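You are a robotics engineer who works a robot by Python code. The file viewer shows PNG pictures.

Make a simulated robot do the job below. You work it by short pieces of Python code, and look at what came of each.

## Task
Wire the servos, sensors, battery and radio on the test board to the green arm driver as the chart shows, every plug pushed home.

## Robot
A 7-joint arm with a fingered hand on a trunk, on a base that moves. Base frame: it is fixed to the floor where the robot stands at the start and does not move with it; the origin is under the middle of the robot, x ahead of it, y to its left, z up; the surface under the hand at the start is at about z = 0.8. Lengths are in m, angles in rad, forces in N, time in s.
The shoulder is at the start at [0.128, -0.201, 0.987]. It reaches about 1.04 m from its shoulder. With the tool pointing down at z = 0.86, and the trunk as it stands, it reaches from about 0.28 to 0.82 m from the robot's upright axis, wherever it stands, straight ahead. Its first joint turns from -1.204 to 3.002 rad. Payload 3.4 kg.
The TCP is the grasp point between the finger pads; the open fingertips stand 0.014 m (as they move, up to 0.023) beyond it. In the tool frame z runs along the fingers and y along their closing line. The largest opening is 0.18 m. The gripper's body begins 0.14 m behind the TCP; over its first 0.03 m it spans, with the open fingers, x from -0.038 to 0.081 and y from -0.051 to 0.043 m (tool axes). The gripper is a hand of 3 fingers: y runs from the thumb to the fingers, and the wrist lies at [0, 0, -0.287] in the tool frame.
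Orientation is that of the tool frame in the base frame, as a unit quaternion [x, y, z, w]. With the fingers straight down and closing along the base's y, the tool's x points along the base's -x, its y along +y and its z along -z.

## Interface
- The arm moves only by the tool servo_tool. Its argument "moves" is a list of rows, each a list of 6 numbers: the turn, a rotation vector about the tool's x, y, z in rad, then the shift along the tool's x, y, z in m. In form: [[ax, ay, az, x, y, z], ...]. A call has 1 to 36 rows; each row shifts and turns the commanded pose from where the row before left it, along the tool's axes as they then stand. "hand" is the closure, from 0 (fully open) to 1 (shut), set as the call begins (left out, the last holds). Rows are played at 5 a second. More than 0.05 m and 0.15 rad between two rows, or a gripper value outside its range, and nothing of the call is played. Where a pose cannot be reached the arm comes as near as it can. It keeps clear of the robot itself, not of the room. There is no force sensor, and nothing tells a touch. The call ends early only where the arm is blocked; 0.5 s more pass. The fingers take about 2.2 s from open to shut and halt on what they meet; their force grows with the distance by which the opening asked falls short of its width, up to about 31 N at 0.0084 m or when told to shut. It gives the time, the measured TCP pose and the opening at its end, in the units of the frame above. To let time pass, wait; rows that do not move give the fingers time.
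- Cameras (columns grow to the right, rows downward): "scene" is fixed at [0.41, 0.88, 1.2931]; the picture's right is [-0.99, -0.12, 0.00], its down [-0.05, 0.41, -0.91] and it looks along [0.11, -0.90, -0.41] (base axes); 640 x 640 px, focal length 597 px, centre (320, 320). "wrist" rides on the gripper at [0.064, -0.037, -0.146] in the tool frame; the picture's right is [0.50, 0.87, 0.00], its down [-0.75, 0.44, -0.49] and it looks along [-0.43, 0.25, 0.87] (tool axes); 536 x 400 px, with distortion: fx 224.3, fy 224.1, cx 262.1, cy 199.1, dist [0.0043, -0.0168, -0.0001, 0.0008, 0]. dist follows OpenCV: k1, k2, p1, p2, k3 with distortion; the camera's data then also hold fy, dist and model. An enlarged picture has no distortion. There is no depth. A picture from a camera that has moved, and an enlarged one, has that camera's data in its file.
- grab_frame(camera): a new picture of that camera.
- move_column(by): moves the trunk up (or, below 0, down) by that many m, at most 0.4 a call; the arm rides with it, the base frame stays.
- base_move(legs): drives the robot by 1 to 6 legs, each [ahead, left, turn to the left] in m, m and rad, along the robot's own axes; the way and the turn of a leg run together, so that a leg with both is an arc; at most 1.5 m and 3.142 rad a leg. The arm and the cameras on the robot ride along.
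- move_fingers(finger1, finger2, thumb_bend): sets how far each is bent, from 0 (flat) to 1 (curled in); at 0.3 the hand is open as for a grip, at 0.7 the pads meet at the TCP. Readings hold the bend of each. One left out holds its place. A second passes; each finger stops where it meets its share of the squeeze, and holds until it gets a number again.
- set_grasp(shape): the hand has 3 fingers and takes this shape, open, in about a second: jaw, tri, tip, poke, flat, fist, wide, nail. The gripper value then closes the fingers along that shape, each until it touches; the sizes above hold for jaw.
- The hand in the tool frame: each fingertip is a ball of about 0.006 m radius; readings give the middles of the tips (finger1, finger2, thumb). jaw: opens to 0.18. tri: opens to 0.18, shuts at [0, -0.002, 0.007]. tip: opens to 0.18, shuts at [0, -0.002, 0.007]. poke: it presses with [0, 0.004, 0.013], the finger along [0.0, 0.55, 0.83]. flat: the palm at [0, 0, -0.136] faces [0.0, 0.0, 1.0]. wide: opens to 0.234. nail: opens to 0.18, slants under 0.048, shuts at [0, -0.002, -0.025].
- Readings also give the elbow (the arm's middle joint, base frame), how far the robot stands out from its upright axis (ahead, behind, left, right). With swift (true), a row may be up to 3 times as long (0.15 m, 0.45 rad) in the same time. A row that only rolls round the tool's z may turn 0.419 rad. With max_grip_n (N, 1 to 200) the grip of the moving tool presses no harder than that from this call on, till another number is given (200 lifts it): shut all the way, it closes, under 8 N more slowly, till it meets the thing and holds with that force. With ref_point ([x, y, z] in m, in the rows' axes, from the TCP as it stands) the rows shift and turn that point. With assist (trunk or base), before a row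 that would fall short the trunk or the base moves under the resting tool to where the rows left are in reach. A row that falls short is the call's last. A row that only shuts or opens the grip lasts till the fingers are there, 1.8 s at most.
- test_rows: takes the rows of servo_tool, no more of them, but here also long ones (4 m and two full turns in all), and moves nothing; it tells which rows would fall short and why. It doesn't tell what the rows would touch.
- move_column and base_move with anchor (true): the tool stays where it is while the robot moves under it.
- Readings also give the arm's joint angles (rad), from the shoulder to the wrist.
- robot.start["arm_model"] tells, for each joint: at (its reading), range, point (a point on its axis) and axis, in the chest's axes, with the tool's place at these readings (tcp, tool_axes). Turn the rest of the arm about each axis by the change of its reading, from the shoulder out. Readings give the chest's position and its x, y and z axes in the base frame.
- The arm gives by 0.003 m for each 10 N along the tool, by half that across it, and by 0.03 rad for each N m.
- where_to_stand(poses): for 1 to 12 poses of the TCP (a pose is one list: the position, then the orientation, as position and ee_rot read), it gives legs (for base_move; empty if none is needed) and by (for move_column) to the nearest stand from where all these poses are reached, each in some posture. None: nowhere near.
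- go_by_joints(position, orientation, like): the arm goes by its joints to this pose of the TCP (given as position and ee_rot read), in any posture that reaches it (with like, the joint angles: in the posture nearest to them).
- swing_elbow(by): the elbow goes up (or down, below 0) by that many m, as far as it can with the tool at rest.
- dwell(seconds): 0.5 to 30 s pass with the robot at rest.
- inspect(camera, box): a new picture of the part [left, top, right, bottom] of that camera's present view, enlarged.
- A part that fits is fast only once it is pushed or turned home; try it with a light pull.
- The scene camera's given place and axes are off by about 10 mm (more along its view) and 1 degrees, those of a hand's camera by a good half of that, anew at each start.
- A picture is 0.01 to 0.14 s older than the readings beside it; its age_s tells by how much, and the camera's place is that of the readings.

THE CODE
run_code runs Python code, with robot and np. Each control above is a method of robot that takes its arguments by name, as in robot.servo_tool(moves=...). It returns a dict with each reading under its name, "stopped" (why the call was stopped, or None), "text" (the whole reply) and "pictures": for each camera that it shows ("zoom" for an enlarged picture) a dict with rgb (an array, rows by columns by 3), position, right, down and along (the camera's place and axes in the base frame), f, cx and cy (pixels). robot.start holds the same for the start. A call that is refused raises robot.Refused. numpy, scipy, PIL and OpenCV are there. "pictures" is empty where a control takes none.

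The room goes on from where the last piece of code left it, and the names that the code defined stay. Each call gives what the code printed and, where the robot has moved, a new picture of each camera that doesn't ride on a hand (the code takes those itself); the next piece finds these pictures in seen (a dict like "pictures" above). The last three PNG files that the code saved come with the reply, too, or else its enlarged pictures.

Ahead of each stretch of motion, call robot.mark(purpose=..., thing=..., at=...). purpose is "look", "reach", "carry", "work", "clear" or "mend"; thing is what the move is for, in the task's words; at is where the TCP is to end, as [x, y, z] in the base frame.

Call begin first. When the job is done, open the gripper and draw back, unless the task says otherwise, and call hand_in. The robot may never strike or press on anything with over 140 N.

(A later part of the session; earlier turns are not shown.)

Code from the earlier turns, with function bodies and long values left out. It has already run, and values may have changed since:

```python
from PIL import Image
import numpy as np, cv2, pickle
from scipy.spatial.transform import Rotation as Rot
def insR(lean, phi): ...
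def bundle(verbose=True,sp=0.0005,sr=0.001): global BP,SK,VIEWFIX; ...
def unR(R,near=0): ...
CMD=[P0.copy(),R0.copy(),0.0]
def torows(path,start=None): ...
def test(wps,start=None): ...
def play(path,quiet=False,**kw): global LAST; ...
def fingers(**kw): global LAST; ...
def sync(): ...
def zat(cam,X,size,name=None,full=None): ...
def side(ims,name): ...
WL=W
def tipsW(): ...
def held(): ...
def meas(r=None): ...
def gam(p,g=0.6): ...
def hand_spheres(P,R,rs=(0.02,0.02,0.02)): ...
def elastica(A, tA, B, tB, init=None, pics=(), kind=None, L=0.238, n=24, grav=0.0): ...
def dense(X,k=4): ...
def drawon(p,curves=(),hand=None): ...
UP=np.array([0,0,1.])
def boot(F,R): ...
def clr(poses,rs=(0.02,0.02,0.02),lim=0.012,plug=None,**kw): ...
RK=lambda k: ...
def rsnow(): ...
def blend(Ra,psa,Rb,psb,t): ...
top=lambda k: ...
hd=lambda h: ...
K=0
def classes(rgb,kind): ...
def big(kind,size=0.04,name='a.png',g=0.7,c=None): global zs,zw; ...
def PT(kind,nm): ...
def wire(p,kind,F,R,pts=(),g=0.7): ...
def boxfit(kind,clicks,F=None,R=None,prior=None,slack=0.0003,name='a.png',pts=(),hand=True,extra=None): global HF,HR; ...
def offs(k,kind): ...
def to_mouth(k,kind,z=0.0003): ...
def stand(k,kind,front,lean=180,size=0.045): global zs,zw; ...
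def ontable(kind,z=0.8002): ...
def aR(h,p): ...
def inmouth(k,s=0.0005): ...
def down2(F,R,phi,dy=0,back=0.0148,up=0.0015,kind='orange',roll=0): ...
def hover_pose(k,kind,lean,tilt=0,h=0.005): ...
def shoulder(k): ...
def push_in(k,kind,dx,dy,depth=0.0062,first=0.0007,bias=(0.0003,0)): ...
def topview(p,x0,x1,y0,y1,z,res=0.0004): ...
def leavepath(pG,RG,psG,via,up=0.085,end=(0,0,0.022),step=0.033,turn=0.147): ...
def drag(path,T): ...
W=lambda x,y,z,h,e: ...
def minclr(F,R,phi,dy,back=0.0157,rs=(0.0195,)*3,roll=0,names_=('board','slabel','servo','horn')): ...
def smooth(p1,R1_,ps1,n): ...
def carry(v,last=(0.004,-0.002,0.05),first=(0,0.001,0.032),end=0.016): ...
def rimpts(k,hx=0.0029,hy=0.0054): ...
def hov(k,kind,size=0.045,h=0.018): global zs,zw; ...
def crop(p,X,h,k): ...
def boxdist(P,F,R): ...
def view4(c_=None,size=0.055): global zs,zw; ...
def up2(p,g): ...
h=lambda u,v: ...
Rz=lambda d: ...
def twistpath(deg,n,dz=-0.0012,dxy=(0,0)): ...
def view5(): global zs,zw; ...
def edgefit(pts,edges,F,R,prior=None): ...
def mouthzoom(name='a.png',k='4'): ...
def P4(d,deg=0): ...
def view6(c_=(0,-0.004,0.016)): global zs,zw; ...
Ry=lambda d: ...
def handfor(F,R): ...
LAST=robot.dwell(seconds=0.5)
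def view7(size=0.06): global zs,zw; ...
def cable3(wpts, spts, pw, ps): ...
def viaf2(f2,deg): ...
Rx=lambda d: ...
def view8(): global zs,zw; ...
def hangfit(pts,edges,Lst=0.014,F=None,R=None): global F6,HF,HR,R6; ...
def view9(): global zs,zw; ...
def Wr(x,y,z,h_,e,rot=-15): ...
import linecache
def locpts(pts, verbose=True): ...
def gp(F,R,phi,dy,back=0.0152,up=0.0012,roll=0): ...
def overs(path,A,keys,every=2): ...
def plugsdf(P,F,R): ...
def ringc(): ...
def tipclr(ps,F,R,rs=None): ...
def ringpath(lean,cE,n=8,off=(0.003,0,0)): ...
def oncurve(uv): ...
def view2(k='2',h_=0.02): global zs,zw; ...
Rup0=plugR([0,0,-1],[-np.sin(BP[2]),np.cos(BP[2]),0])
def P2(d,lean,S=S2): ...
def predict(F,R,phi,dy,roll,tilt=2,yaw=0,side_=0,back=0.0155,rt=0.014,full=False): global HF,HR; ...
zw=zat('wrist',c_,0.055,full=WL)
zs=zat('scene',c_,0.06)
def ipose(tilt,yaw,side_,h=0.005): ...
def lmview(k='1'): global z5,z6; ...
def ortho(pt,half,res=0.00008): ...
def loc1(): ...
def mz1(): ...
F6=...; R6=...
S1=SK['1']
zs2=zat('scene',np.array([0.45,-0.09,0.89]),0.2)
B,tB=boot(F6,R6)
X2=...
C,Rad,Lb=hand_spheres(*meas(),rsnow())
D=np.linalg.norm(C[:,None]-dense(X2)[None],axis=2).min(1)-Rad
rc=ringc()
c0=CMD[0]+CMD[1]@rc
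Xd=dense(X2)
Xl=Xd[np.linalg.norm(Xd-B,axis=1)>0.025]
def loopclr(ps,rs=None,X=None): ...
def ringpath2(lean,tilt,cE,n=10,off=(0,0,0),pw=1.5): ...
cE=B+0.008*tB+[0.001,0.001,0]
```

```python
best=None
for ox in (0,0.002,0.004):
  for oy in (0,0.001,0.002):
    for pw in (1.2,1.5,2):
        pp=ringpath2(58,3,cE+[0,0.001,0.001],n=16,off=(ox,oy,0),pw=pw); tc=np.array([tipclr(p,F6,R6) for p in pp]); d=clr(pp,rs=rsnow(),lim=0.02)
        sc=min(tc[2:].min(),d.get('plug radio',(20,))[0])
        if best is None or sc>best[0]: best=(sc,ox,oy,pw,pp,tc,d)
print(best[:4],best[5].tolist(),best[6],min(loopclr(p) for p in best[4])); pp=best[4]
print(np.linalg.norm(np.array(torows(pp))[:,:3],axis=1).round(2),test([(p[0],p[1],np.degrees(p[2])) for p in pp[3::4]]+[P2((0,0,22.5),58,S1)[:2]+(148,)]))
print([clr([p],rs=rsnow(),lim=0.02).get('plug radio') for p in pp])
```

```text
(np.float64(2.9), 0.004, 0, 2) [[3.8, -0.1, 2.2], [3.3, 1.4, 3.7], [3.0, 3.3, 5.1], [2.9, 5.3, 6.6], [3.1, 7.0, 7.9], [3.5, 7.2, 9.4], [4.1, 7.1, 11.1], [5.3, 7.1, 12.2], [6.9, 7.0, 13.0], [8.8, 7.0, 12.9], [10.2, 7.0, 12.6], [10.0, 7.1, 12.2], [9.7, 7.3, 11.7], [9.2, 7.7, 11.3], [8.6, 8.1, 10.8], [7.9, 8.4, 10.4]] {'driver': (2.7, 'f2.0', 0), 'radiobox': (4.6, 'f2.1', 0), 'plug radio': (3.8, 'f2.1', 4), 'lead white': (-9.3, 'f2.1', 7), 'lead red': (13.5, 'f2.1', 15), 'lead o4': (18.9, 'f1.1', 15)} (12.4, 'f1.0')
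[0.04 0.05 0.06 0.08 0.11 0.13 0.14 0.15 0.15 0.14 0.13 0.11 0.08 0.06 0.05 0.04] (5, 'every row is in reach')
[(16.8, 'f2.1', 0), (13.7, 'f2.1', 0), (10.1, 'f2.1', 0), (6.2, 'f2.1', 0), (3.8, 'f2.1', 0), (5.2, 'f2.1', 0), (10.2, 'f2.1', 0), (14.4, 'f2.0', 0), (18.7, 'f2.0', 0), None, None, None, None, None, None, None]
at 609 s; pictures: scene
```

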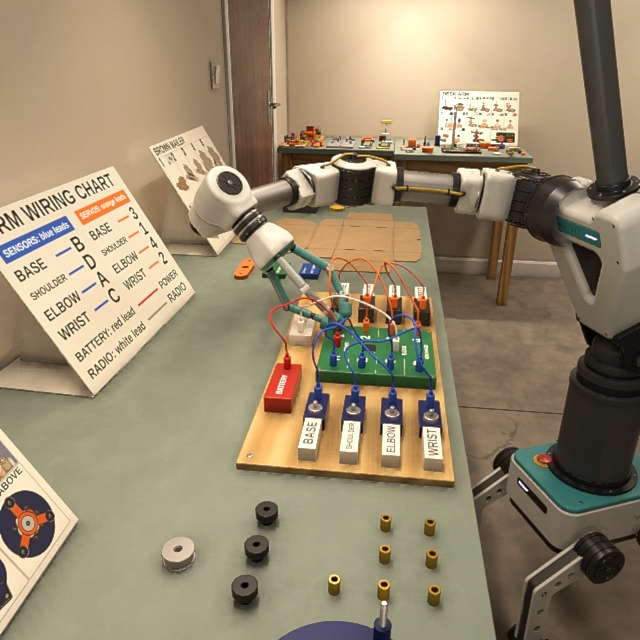

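```python
R00=CMD[1].copy(); D0=Rot.from_matrix((insR(-16,46.6)@RK(K)).T@R00).as_rotvec(); print(np.degrees(D0))
def rp3(cE,n=18,off=(0.004,0.001,0),pw=2,leanE=58,tiltE=3):
    out=[]
    for t in np.arange(1,n+1)/n:
        s=t-0.6*np.sin(2*np.pi*t)/(2*np.pi); u=np.clip((t-0.22)/0.78,0,1); u=u-0.7*np.sin(2*np.pi*u)/(2*np.pi); v=1-(1-s)**1.4
        ln=-16+(leanE+16)*u; R=insR(ln,46.6+(tiltE-46.6)*v)@RK(K)@Rot.from_rotvec(D0*(1-s)).as_matrix()
        cc=c0+(cE-c0)*(1-(1-t)**pw)+np.array(off)*np.sin(np.pi*t); out.append((cc-R@rc,R,unR(R,np.radians(ln+90))[1]))
    return out
cE2=cE+[0,0.001,0.001]; pp=rp3(cE2,n=20,off=(0.003,0.001,0))
print([tipclr(p,F6,R6) for p in pp],clr(pp,rs=rsnow(),lim=0.02),min(loopclr(p) for p in pp),np.linalg.norm(np.array(torows(pp))[:,:3],axis=1).round(2))
if np.linalg.norm(np.array(torows(pp))[:,:3],axis=1).max()<0.149 and min(min(tipclr(p,F6,R6)) for p in pp[2:])>1.5:
    play(pp[:7]); loc1(); view2('1'); side([wire(p,'orange',F6,R6,()) for p in (zw,zs)],'c.png')
```

```text
[-0.0062  0.7523  2.0936]
[[3.8, -0.0, 1.7], [3.1, 1.0, 2.5], [2.4, 2.3, 3.3], [1.8, 3.8, 4.1], [1.6, 5.2, 5.0], [2.0, 6.5, 5.9], [2.7, 7.6, 7.0], [3.7, 8.4, 8.5], [4.9, 8.9, 10.3], [6.1, 9.0, 11.1], [7.3, 8.7, 12.0], [7.8, 8.3, 12.2], [8.1, 7.9, 12.2], [8.4, 7.7, 12.1], [8.6, 7.8, 11.9], [8.6, 8.0, 11.7], [8.5, 8.0, 11.4], [8.4, 8.0, 11.1], [8.2, 8.2, 10.7], [7.9, 8.4, 10.4]] {'driver': (2.4, 'f2.0', 0), 'radiobox': (4.3, 'f2.1', 0), 'plug radio': (12.2, 'f2.1', 6), 'lead white': (-8.0, 'f2.1', 11), 'lead red': (11.7, 'f1.1', 7), 'lead o4': (18.9, 'f1.1', 19)} (-9.8, 'f0.2') [0.02 0.02 0.03 0.04 0.05 0.06 0.08 0.09 0.11 0.13 0.14 0.15 0.15 0.14 0.12 0.1  0.08 0.05 0.04 0.03]
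at 609 s; pictures: none, as the robot has not moved
```

```python
def rp3(cE,n=20,off=(0.004,0.001,0),pw=2,leanE=58,tiltE=3,dl=0.1,ex=1.0,k=0.6):
    out=[]
    for t in np.arange(1,n+1)/n:
        s=t-0.6*np.sin(2*np.pi*t)/(2*np.pi); u=np.clip((t-dl)/(1-dl),0,1); u=u-k*np.sin(2*np.pi*u)/(2*np.pi); v=1-(1-s)**ex
        ln=-16+(leanE+16)*u; R=insR(ln,46.6+(tiltE-46.6)*v)@RK(K)@Rot.from_rotvec(D0*(1-s)).as_matrix()
        cc=c0+(cE-c0)*(1-(1-t)**pw)+np.array(off)*np.sin(np.pi*t); out.append((cc-R@rc,R,unR(R,np.radians(ln+90))[1]))
    return out
res_=[]
for dl in (0,0.05,0.1):
  for ex in (0.9,1.1):
    for pw in (2,2.8):
      for off in ((0.003,0,0),(0.004,0,0.002)):
        pp=rp3(cE2,off=off,pw=pw,dl=dl,ex=ex); tc=np.array([tipclr(p,F6,R6) for p in pp]); d=clr(pp[:12],rs=rsnow(),lim=0.02)
        res_.append((min(tc[2:].min()*2,d.get('plug radio',(20,))[0],min(loopclr(p)[0] for p in pp)),dl,ex,pw,off,tc[2:].min(),d.get('plug radio',(20,))[0],min(loopclr(p)[0] for p in pp)))
res_.sort(key=lambda r:-r[0]); print(*res_[:6],sep='\n')
```

```text
(np.float64(5.6), 0.1, 0.9, 2.8, (0.004, 0, 0.002), np.float64(2.8), 7.0, 6.0)
(5.5, 0.05, 1.1, 2.8, (0.004, 0, 0.002), np.float64(2.9), 6.1, 5.5)
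(5.2, 0.05, 1.1, 2.8, (0.003, 0, 0), np.float64(2.7), 5.2, 5.2)
(np.float64(5.2), 0.1, 0.9, 2.8, (0.003, 0, 0), np.float64(2.6), 5.6, 6.0)
(5.1, 0.05, 0.9, 2.8, (0.004, 0, 0.002), np.float64(2.9), 5.1, 8.2)
(np.float64(4.8), 0.1, 0.9, 2, (0.004, 0, 0.002), np.float64(2.4), 5.6, 6.2)
at 609 s; pictures: none, as the robot has not moved
```

```python
pp=rp3(cE2,off=(0.004,0,0.002),pw=2.8,dl=0.1,ex=0.9,n=20); print(np.linalg.norm(np.array(torows(pp))[:,:3],axis=1).max(),[tipclr(p,F6,R6) for p in pp[:8]])
play(pp[:5]); loc1(); view2('1'); side([wire(p,'orange',F6,R6,()) for p in (zw,zs)],'c.png')
```

```text
0.13020817605156218 [[3.8, 0.1, 1.7], [3.1, 1.9, 2.6], [2.8, 4.0, 3.7], [3.3, 6.1, 4.7], [4.6, 8.0, 5.8], [6.0, 8.4, 7.2], [7.6, 8.6, 9.0], [8.4, 8.7, 10.6]]
t 610.2 stop None p [ 0.4835 -0.0676  0.8676] err mm [-0.3  0.5  0.4] (read [ 0.  -2.   0.4] ) mrad [-0.3  2.4 -4. ] q [ 2.12  0.35 -1.79  0.88 -0.71  1.88  1.21]
   bend [0.66, 0.63, 0.68] tips [[13.2, 8.7, 6.6], [-19.1, 10.5, 7.4], [0.8, -11.2, 6.9]]
no landmarks
  n 0 true err mm [-0.3  0.5  0.4] front above [ 8.1  3.9 16.2]
LE 0.99 [1.1 0.6]; LE2 0.83 [1.  1.3]; DG 0.97 [0.9 0.6]; fix [ 0.7 -0.4 -0.1  0.9  1.2  0.9] [ 0.06  0.02 -0.04 -0.03] true err [-0.9 -0.2  0.6]
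tips [[5.7, -12.7, 34.5], [10.0, 19.4, 34.1], [22.6, -3.8, 20.9]] tcp [18.9 -1.8 33.4]
at 610 s; pictures: scene, a.png, b.png, c.png
```

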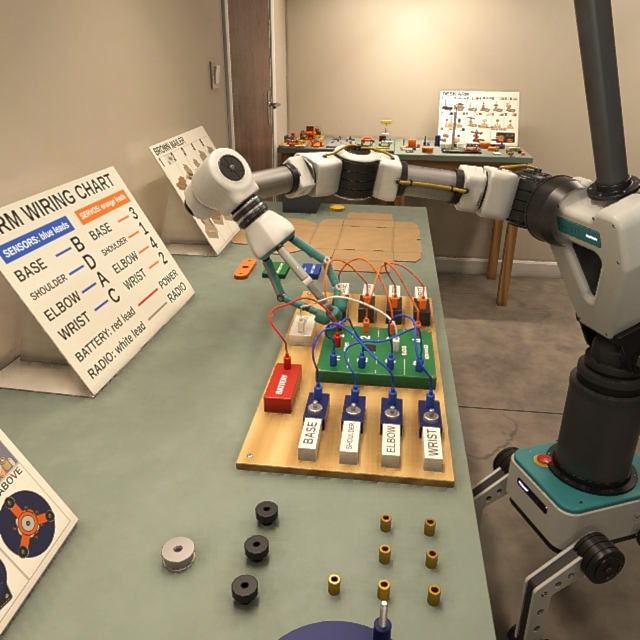

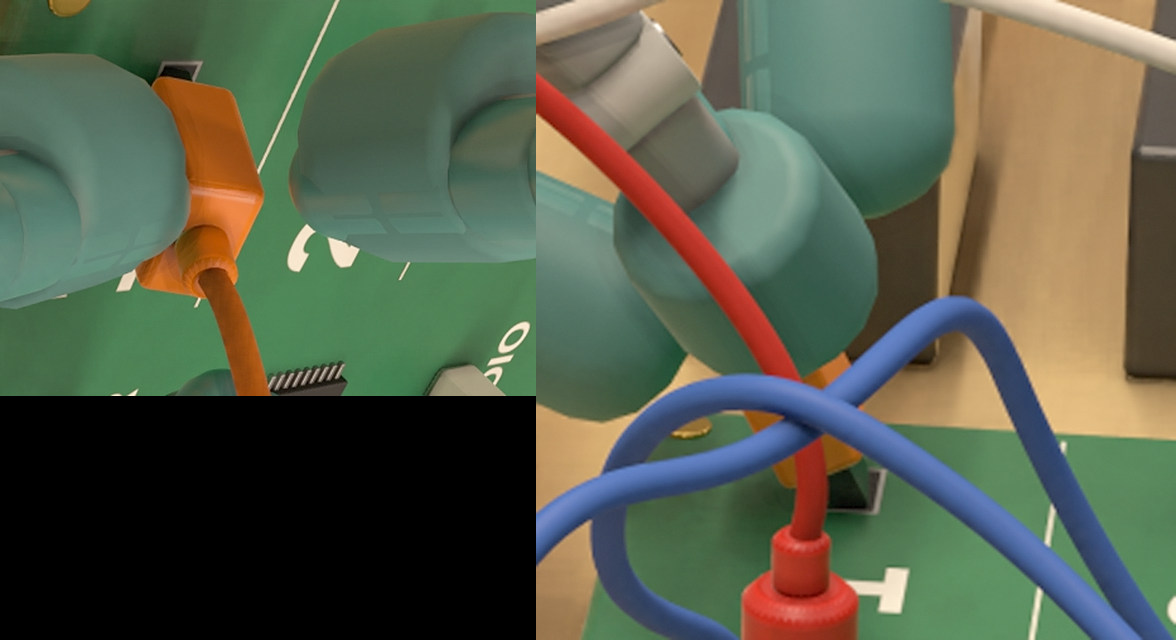

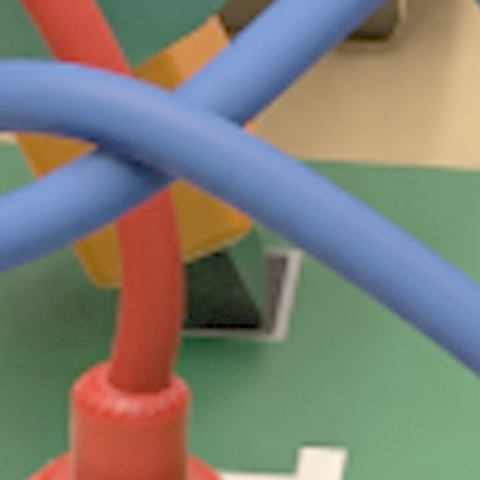

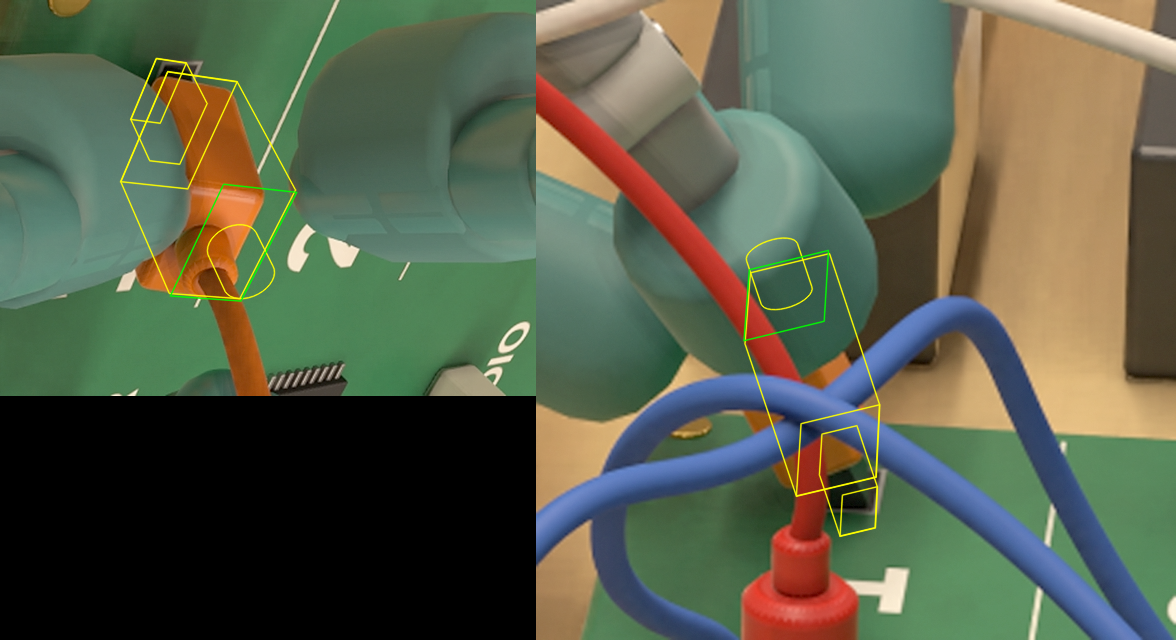

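```python
F6,R6=boxfit('orange',[('w','ft1',(159,75)),('w','fb1',(235,89)),('w','rb1',(264,197)),('w','rt2',(134,283)),('w','B',(211,277)),('s','ft2',(247,490)),('s','fb2',(329,460))],F=F6+[0.001,0,0],R=Rot.from_rotvec([0,0.17,0]).as_matrix()@R6,prior=inmouth('1'),hand=False,name='b.png')
sh=shoulder('1'); print('twist',np.degrees(np.arctan2(R6[1,0],R6[0,0])-np.pi/2-BP[2]),'lean',-np.degrees(np.arcsin(R6[:2,2]))); print('tongue corners',np.round((F6+np.array([[sx*0.0045,sy*0.002,0.008] for sx in(-1,1) for sy in(-1,1)])@R6.T-S1)*1e3,1).tolist()); print(tipclr(meas(),F6,R6),np.round((tipsW()-F6)@R6*1e3,1))
zs2=zat('scene',np.array([0.45,-0.09,0.89]),0.2)
B,tB=boot(F6,R6); X2=elastica(top('sSH'),UP,B,tB,init=[(0.43,-0.16,0.895),(0.457,-0.145,0.928),(0.487,-0.105,0.94),(0.494,-0.068,0.91)],pics=[WL,zs2],kind='orange')
side([drawon(WL,[X2]),drawon(zs2,[X2])],'c.png'); print(X2[::2].round(3)); Xd=dense(X2); Xl=Xd[np.linalg.norm(Xd-B,axis=1)>0.025]; print(loopclr(meas()),(B-S1)*1e3)
```

```text
res mm [0.8 0.4 0.2 0.6 0.3 0.6 0.9] off [-0.1 -0.   0.1] F [ 0.467  -0.0659  0.8403] head -168.0 pitch 62.9 x [-0.027  0.995 -0.093]
front [3.0564 0.5819 5.832 ] shoulder [11.9692  2.4818 23.6352] tips [[5.7, -12.7, 34.5], [10.0, 19.4, 34.1], [22.6, -3.8, 20.9]] tcp [18.8969 -1.8401 33.4474]
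twist 2.930725069915011 lean [26.4642  5.4511]
tongue corners [[-2.2, -4.6, 0.0], [1.4, -4.7, -1.8], [-2.4, 4.3, -0.8], [1.2, 4.3, -2.6]]
[4.8, 7.0, 0.5] [[-16.  -10.2 -25.4]
 [ 15.9  -6.8 -30. ]
 [ -6.2  10.8 -21.8]]
[[ 0.422 -0.162  0.868]
 [ 0.427 -0.168  0.886]
 [ 0.439 -0.167  0.902]
 [ 0.452 -0.16   0.915]
 [ 0.462 -0.148  0.928]
 [ 0.471 -0.133  0.936]
 [ 0.482 -0.118  0.943]
 [ 0.489 -0.1    0.942]
 [ 0.493 -0.082  0.933]
 [ 0.495 -0.069  0.919]
 [ 0.493 -0.063  0.9  ]
 [ 0.487 -0.063  0.881]
 [ 0.478 -0.064  0.863]]
(3.9, 'f0.2') [14.4202  3.0043 28.531 ]
at 610 s; pictures: b.png, c.png
```

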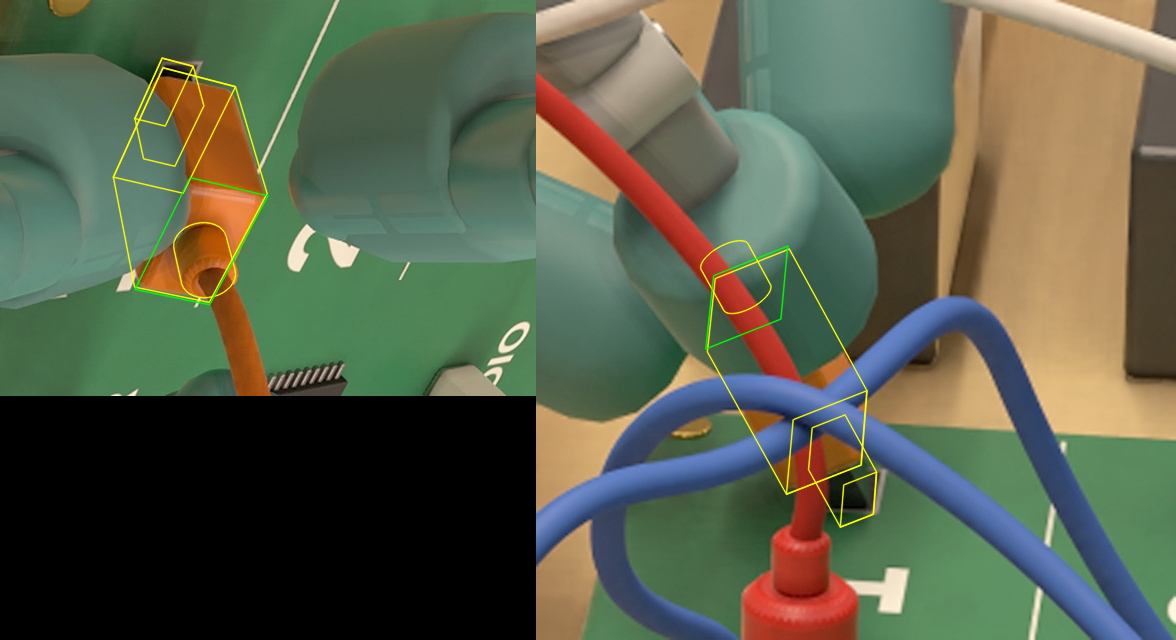

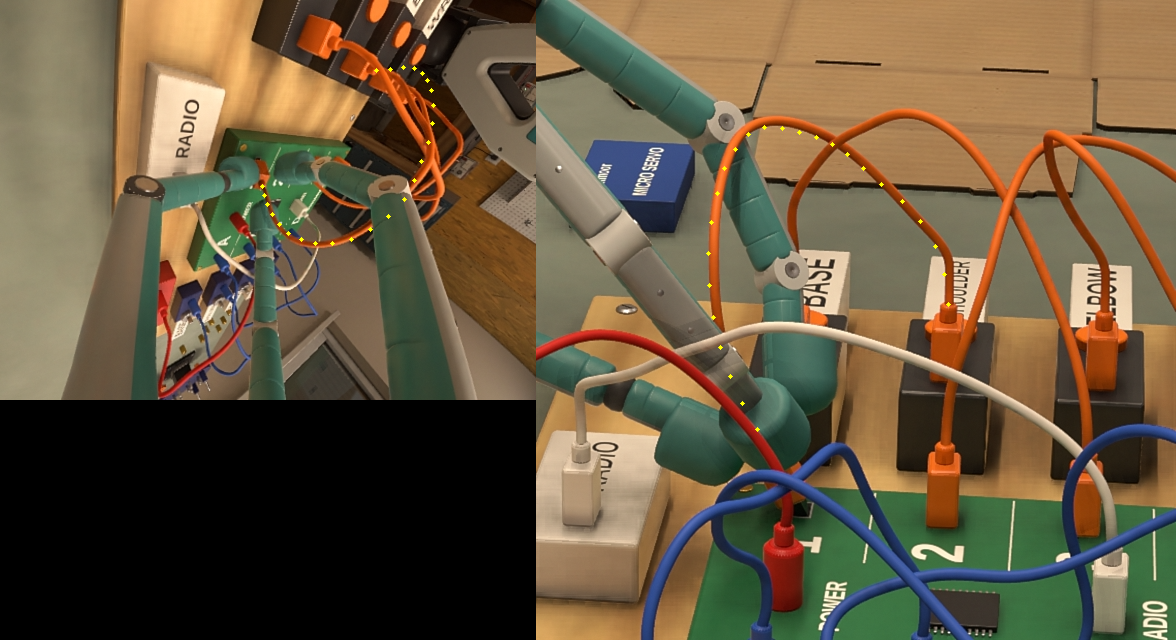

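```python
sync(); TH=np.array(LAST['fingertips'][2]); Rn=CMD[1].copy(); zt=Rn[:,2]; print(np.degrees(np.arctan2(-zt[1],-zt[0])),np.degrees(np.arccos(-zt[2])),np.degrees(CMD[2]))
t0=(CMD[0]+Rn@TH-S1)*1e3
def plugat(lx,ly=5.5):
    R=Rot.from_rotvec([-np.radians(ly),0,0]).as_matrix()@Rot.from_rotvec([0,np.radians(lx),0]).as_matrix()@Rup0; return S1+[-0.0004,-0.0002,-0.0017]-0.008*R[:,2],R
def loopat(lx):
    w=np.clip((lx-17)/9.5,-0.6,1); X17=np.array([[0.422,-0.162,0.868],[0.426,-0.161,0.887],[0.435,-0.16,0.905],[0.447,-0.157,0.92],[0.46,-0.149,0.932],[0.472,-0.135,0.94],[0.481,-0.118,0.945],[0.486,-0.099,0.944],[0.487,-0.081,0.935],[0.486,-0.068,0.921],[0.482,-0.062,0.902],[0.478,-0.061,0.883],[0.473,-0.063,0.864]])
    X=dense(X17+w*(X2[::2]-X17)); return X[np.linalg.norm(X-X[-1],axis=1)>0.025]
def thumbpath(leanE,tiltE):
    RE=insR(leanE,tiltE)@RK(K); psE=np.degrees(unR(RE,np.radians(leanE+90))[1]); out=[]
    for s,T,lx in [(0.05,t0+[-1.2,0.3,0.9],24),(0.16,(19.6,-2.8,23.4),19),(0.3,(17.6,-1.8,25),15),(0.45,(16.5,-0.5,26.3),12.5),(0.62,(15.8,1.4,29),12.5),(0.8,(15.8,2.7,32.5),12.5),(0.93,(16,3.2,35),12.5),(1,(16,3.3,36.3),12.5)]:
        R,ps=blend(Rn,CMD[2],RE,np.radians(psE),s); out.append(((S1+np.array(T)*1e-3-R@TH,R,np.radians(ps)),lx))
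    return out
for leanE,tiltE in ((0,35),(10,32),(20,28),(30,24)):
    pq=thumbpath(leanE,tiltE); pp=[p for p,_ in pq]
    print(leanE,tiltE,[tipclr(p,*plugat(lx)) for p,lx in pq]); print('   loop',[loopclr(p,X=loopat(lx))[0] for p,lx in pq],'closed',loopclr(pp[-1],(0.008,)*3,loopat(9)),clr(pp,rs=rsnow()),np.linalg.norm(np.array(torows(pp))[:,:3],axis=1).max().round(2))
```

```text
-8.866437958606184 40.69145887825619 78.45585837088608
0 35 [[5.2, 7.8, 0.3], [5.5, 8.7, 0.6], [6.0, 9.9, 0.4], [6.4, 11.0, 0.5], [8.0, 12.9, 0.1], [8.7, 14.1, 0.1], [8.9, 14.4, 0.1], [9.1, 14.5, -0.1]]
   loop [2.9, 1.5, -0.4, -1.7, -2.7, -4.8, -5.2, -4.8] closed (-3.3, 'f0.1') {'plug radio': (9.8, 'f2.1', 0), 'lead white': (1.7, 'f2.1', 7)} 0.04
10 32 [[5.2, 7.7, 0.3], [5.6, 8.3, 0.6], [6.2, 9.3, 0.3], [6.6, 10.3, 0.4], [8.0, 12.6, 0.0], [9.7, 13.7, -0.0], [10.0, 14.1, 0.0], [10.3, 14.2, -0.3]]
   loop [3.0, 1.8, 0.2, -0.7, -1.0, -2.5, -1.8, -2.3] closed (-0.9, 'f0.1') {'plug radio': (9.6, 'f2.1', 0), 'lead white': (-5.1, 'f2.1', 7)} 0.07
20 28 [[5.2, 7.6, 0.3], [5.7, 8.0, 0.6], [6.4, 8.7, 0.3], [6.8, 9.6, 0.4], [8.0, 12.1, -0.0], [10.7, 13.5, -0.1], [11.2, 13.9, -0.1], [11.6, 14.1, -0.4]]
   loop [3.0, 1.8, 0.4, -0.3, -0.2, -1.0, 0.0, -0.4] closed (0.3, 'f0.1') {'plug radio': (9.4, 'f2.1', 0), 'lead white': (-6.5, 'f2.1', 6)} 0.11
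30 24 [[5.3, 7.5, 0.3], [5.8, 7.7, 0.6], [6.5, 8.3, 0.3], [7.1, 9.0, 0.3], [8.3, 11.6, -0.1], [10.9, 13.3, -0.2], [12.5, 13.7, -0.2], [12.9, 13.9, -0.5]]
   loop [3.1, 2.0, 0.7, 0.5, 0.6, 1.0, 2.3, 2.2] closed (2.1, 'f0.1') {'plug radio': (9.3, 'f2.1', 0), 'lead white': (-6.3, 'f1.1', 5)} 0.14
at 610 s; pictures: none, as the robot has not moved
```

```python
def thumbpath(leanE,tiltE):
    RE=insR(leanE,tiltE)@RK(K); psE=np.degrees(unR(RE,np.radians(leanE+90))[1]); out=[]
    for s,T,lx in [(0.08,t0+[-1.2,0.4,0.9],24),(0.25,(19.8,-2.6,23.3),19),(0.45,(17.9,-1.4,24.8),15.5),(0.65,(17.0,0.2,26.2),13.5),(0.8,(16.3,2.0,28.6),13.5),(0.92,(16.2,3.4,31.8),13.5),(1,(16.3,4.2,34),13.5),(1,(16.3,4.3,35.3),13.5)]:
        R,ps=blend(Rn,CMD[2],RE,np.radians(psE),s); out.append(((S1+np.array(T)*1e-3-R@TH,R,np.radians(ps)),lx))
    return out
pq=thumbpath(14,36); pp=[p for p,_ in pq]
print([tipclr(p,*plugat(lx)) for p,lx in pq]); print('   loop',[loopclr(p,X=loopat(lx))[0] for p,lx in pq],'closed',loopclr(pp[-1],(0.008,)*3,loopat(9)),clr(pp,rs=rsnow()))
play(pp); loc1(); view2('1'); side([wire(p,'orange',*plugat(13.5),()) for p in (zw,zs)],'c.png')
```

```text
[[5.3, 7.6, 0.3], [5.9, 7.9, 0.8], [6.7, 8.8, 0.3], [7.4, 10.1, 0.4], [8.7, 12.6, -0.1], [9.6, 13.8, -0.3], [9.5, 14.4, -0.1], [9.6, 14.6, -0.4]]
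   loop [3.6, 3.9, 4.2, 5.4, 5.2, 4.9, 4.5, 3.9] closed (4.8, 'f1.0') {'plug radio': (8.0, 'f2.1', 2), 'lead white': (-6.7, 'f2.1', 7)}
t 612.7 stop None p [ 0.4762 -0.0621  0.8823] err mm [0.9 0.6 0.5] (read [ 2.2  1.  -0.5] ) mrad [-3.1 -5.4  2.2] q [ 2.28  0.13 -2.12  0.74 -0.6   2.    0.7 ]
   bend [0.66, 0.63, 0.68] tips [[13.2, 8.7, 6.6], [-19.1, 10.5, 7.4], [0.8, -11.2, 6.9]]
no landmarks
  n 0 true err mm [0.9 0.6 0.5] front above [ 1.1  4.9 30. ]
LE 0.99 [-1.2  0.4]; LE2 0.51 [ 3.8 -0.6]; DG 0.61 [ 2. -4.]; fix [-0.2 -0.5 -0.1  1.1 -0.5 -0.2] [-0.01 -0.02] true err [ 1.4  0.3 -0.1]
tips [[5.3, -11.3, 47.1], [-4.5, 19.5, 47.4], [17.8, 4.5, 35.2]] tcp [12.6  4.1 47.4]
at 613 s; pictures: scene, a.png, b.png, c.png
```

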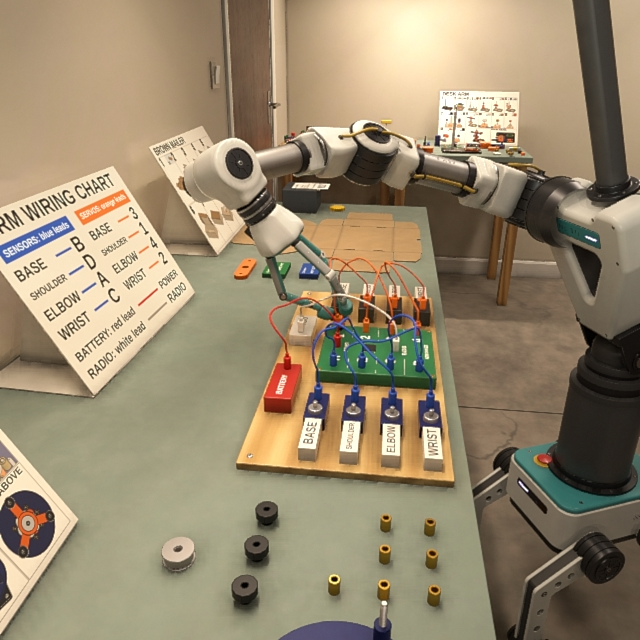

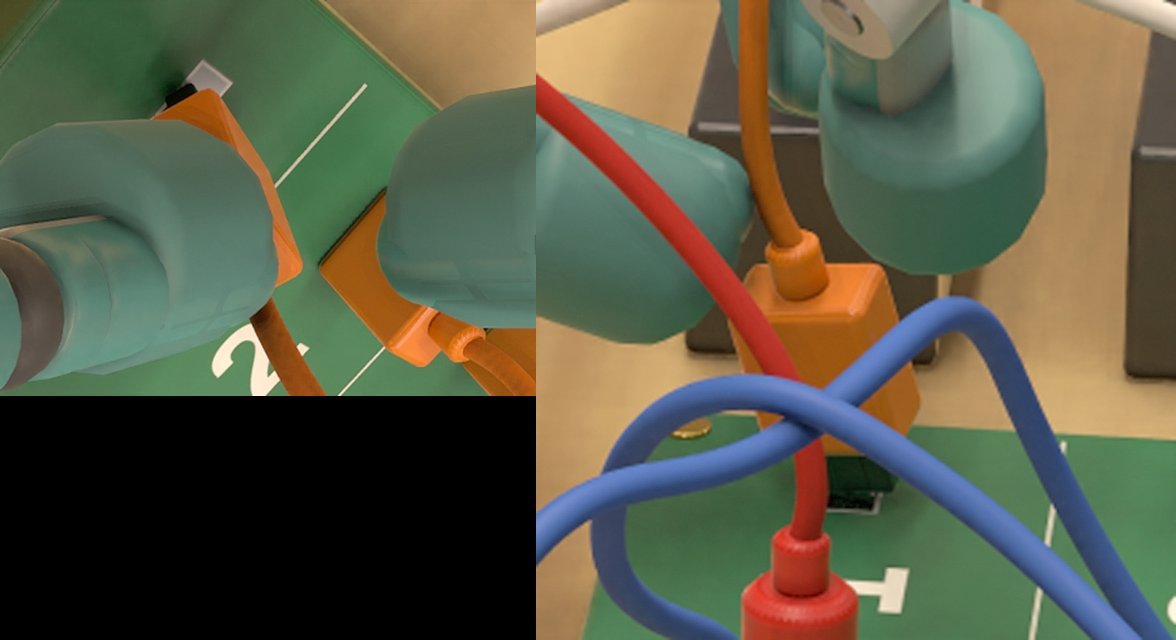

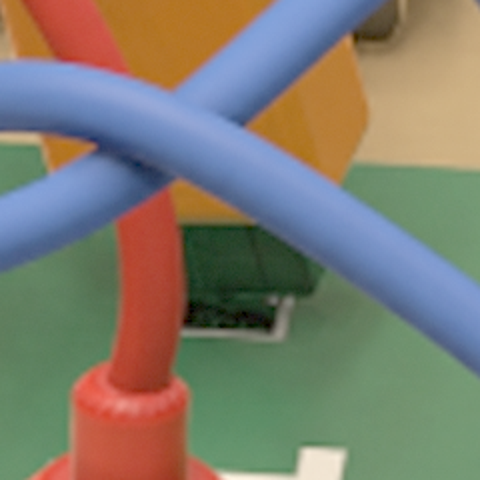

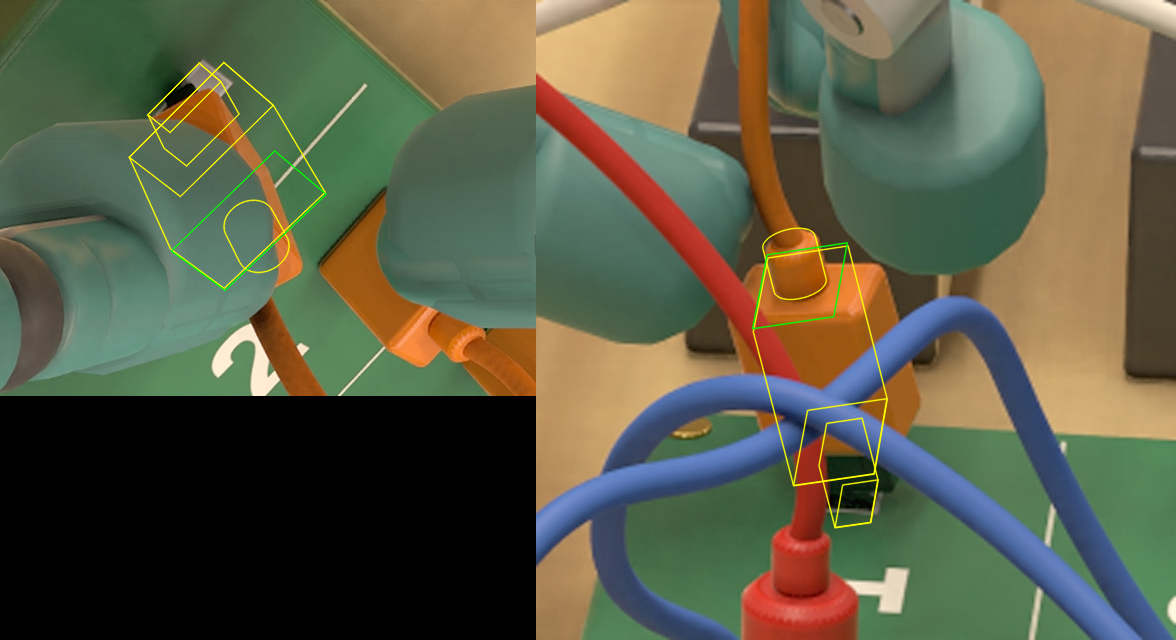

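```python
def onboard(z): 
    Q=np.array([[sx*0.0045,sy*0.002,0.0075] for sx in(-1,1) for sy in(-1,1)]); return lambda F,R:np.array([((F+Q@R.T)[:,2].min()-z)/0.0007])
Rg=Rot.from_rotvec([0,0.2,0]).as_matrix()@Rot.from_rotvec([0,0,np.radians(62)]).as_matrix()@Rup0
F6,R6=boxfit('orange',[('s','rt1',(194,318)),('s','rt2',(324,319)),('s','rb2',(345,264)),('s','rb1',(217,265)),('s','B',(257,240)),('s','fb2',(384,403)),('w','fb1',(214,89)),('w','rb2',(303,268))],F=S1+[0.002,0.002,0.0075],R=Rg,prior=onboard(S1[2]-0.0004),hand=False,name='b.png')
sh=shoulder('1'); print('twist',np.degrees(np.arctan2(R6[1,0],R6[0,0])-np.pi/2-BP[2]),'lean',-np.degrees(np.arcsin(R6[:2,2]))); print('tongue corners',np.round((F6+np.array([[sx*0.0045,sy*0.002,0.0075] for sx in(-1,1) for sy in(-1,1)])@R6.T-S1)*1e3,1).tolist()); print(tipclr(meas(),F6,R6))
B,tB=boot(F6,R6); print('B',(B-S1)*1e3,'axis point',(meas()[0]+meas()[1]@[0,0,0.0072]-S1)*1e3)
zs2=zat('scene',np.array([0.45,-0.09,0.89]),0.2); side([zat('wrist',S1+[0.01,0,0.05],0.14,full=WL)['rgb'],zs2['rgb']],'c.png')
```

```text
res mm [0.5 0.6 0.2 0.2 0.8 0.3 0.8 0.7] off [ 0.1  0.  -0.1] F [ 0.4646 -0.0658  0.8421] head -136.3 pitch 70.8 x [-0.947  0.272  0.173]
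front [0.6078 0.7034 7.7239] shoulder [ 5.3556  5.2424 26.6146] tips [[5.3, -11.3, 47.1], [-4.5, 19.5, 47.4], [17.8, 4.5, 35.2]] tcp [12.6333  4.128  47.3542]
twist 75.33827921059601 lean [13.7326 13.1175]
tongue corners [[2.7, -4.1, 0.4], [3.5, -0.4, -0.7], [-5.9, -1.6, 2.0], [-5.0, 2.1, 0.9]]
[13.4, 9.7, 2.1]
B [ 6.6613  6.4906 31.8095] axis point [ 8.5679  3.0735 41.5062]
at 613 s; pictures: b.png, c.png
```

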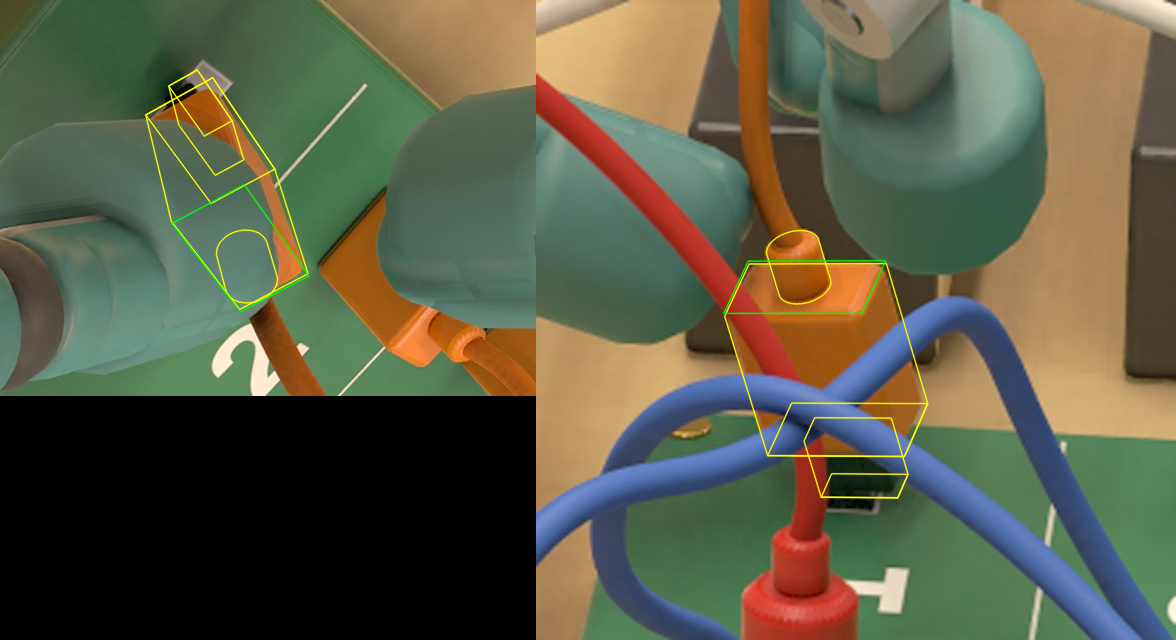

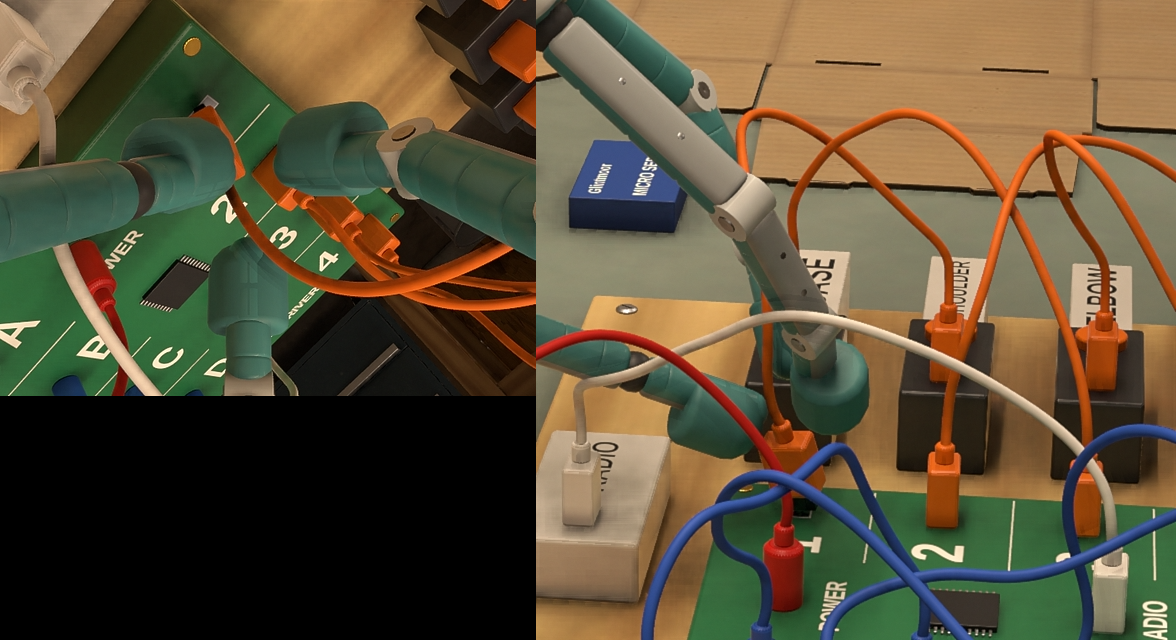

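```python
loc1(); view2('1'); side([wire(p,'orange',F6,R6,[meas()[0]+meas()[1]@np.array([0,0,0.0072])]) for p in (zw,zs)],'c.png'); print(LAST['text'])
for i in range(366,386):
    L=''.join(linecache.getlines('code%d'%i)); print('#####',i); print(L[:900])
```

```text
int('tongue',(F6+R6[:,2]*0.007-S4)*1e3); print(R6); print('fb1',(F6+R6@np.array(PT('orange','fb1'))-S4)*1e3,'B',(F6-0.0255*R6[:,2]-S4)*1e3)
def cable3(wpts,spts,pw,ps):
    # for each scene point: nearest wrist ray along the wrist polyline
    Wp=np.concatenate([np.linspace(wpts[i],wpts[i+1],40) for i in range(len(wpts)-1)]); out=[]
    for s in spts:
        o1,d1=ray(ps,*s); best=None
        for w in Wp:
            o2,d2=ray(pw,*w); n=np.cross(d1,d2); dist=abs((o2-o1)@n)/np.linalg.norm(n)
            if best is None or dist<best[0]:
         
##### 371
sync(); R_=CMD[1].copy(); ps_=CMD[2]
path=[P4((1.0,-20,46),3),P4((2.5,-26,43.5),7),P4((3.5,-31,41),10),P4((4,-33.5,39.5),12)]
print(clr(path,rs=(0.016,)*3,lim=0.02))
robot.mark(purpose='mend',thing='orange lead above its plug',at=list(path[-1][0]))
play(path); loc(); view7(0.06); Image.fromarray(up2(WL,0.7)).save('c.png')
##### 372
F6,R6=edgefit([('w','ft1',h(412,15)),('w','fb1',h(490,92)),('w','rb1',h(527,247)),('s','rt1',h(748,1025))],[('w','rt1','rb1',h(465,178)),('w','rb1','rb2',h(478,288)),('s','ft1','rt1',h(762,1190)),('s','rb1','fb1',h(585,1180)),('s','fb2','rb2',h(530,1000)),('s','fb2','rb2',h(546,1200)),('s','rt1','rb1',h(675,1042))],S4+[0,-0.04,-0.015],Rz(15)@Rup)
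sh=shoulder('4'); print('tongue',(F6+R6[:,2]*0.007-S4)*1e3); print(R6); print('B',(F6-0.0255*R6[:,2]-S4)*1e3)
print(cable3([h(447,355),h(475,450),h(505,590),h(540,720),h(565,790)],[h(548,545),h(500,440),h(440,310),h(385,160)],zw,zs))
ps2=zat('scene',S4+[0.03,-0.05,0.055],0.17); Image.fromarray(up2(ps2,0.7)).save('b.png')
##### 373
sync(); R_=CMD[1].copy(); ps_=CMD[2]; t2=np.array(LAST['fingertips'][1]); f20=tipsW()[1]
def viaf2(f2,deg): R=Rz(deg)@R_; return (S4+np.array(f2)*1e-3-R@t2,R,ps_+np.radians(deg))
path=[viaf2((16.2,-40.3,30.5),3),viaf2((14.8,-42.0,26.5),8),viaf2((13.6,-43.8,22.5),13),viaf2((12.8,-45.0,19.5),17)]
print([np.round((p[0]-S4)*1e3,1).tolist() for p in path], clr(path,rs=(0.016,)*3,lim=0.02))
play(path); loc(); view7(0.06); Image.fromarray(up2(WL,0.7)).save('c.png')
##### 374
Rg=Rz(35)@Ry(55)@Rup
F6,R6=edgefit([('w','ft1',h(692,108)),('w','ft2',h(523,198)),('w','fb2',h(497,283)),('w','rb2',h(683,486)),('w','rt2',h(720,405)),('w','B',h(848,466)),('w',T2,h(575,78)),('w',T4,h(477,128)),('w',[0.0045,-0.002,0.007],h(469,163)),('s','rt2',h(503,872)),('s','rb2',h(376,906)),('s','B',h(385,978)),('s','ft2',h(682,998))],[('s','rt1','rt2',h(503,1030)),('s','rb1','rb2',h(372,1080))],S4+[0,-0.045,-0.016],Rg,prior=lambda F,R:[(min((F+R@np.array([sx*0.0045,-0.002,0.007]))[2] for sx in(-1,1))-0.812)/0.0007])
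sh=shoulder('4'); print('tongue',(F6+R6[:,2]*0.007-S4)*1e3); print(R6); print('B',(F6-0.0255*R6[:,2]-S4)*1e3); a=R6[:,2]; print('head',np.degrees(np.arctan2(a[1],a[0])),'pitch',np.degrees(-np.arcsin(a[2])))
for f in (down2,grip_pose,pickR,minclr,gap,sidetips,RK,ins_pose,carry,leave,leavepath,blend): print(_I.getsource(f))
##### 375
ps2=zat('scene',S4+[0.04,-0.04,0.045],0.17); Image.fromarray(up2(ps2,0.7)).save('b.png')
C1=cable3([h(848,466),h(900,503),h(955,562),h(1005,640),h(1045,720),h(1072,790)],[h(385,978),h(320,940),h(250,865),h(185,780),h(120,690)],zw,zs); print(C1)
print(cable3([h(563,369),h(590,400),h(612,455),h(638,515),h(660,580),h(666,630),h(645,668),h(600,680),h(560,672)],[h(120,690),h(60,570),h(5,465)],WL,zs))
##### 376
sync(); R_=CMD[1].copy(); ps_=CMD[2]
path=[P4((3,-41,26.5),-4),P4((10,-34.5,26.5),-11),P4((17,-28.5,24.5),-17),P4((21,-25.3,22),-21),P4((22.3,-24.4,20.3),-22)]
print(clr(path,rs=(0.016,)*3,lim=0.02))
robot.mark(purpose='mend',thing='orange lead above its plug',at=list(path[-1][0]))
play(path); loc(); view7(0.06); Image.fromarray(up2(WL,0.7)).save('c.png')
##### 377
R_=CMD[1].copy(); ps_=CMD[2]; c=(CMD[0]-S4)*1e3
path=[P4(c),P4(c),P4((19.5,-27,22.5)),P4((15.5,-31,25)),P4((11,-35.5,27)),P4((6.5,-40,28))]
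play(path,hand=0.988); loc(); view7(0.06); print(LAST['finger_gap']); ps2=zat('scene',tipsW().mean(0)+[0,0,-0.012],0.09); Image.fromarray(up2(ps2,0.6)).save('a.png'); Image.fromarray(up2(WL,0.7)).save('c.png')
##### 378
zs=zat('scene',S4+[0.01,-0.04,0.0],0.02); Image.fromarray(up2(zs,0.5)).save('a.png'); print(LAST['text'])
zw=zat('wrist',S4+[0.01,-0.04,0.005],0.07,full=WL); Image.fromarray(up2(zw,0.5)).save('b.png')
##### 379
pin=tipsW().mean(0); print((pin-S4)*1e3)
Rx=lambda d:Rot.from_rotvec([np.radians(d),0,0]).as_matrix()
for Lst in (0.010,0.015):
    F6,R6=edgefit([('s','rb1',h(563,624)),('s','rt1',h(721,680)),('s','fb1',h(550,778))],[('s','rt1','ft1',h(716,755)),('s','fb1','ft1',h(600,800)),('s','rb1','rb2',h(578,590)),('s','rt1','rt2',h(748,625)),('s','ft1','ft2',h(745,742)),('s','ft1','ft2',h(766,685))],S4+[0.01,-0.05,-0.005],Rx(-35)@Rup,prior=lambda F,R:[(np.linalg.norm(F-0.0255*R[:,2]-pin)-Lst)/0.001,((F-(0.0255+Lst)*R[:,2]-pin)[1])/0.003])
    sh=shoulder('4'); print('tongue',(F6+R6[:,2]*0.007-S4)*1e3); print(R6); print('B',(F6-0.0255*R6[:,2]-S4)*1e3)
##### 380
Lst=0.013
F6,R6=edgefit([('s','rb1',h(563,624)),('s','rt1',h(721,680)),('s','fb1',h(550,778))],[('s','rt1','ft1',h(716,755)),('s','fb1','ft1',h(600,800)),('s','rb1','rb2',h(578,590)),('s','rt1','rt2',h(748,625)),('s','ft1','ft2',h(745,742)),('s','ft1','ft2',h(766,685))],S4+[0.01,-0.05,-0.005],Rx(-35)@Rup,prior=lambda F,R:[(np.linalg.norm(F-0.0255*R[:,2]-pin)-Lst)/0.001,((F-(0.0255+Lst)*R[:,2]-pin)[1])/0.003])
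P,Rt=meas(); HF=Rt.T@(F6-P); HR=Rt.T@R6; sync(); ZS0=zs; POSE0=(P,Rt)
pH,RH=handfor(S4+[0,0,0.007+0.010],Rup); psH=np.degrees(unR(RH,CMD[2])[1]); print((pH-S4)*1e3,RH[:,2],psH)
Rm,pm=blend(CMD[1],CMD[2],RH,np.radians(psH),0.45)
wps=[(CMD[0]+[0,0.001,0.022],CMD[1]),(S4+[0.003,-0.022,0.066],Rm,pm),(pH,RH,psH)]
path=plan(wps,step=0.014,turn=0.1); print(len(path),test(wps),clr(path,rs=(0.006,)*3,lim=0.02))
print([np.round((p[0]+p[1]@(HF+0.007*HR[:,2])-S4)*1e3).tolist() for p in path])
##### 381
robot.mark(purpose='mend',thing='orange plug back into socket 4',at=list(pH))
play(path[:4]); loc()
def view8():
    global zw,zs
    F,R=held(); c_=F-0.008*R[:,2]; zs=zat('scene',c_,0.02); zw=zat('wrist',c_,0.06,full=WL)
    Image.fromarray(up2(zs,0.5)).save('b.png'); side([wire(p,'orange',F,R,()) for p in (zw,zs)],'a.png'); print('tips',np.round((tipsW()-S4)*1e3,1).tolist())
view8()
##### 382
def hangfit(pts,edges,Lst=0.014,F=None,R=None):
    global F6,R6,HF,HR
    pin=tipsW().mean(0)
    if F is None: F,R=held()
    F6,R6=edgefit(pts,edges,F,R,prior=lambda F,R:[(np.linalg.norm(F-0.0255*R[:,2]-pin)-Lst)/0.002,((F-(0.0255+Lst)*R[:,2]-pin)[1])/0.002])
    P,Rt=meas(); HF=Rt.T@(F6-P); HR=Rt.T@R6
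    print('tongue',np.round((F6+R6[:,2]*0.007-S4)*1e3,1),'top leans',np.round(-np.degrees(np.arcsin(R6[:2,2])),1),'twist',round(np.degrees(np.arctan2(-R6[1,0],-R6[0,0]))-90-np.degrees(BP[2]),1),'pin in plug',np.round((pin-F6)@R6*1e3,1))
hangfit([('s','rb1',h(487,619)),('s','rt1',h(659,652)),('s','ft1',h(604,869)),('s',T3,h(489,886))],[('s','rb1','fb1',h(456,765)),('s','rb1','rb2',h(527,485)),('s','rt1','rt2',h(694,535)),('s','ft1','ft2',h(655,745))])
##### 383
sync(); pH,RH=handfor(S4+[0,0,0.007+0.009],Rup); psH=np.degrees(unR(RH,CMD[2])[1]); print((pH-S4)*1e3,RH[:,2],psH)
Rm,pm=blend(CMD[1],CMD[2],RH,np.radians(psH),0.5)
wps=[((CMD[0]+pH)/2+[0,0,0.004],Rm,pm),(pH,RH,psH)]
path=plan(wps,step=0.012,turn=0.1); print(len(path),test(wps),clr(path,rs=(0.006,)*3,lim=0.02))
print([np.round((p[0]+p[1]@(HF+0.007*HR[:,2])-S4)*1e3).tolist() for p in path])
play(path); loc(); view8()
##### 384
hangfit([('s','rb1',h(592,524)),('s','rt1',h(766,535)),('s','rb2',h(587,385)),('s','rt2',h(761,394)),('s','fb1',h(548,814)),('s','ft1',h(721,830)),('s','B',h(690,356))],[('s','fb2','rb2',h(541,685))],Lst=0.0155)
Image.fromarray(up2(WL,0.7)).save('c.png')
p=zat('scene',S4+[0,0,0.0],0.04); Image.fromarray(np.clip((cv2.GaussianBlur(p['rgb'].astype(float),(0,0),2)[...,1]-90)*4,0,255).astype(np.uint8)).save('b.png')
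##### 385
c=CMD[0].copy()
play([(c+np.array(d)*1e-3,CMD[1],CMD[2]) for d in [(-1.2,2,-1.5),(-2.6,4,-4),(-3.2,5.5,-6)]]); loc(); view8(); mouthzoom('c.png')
at 613 s; pictures: a.png, b.png, c.png
```

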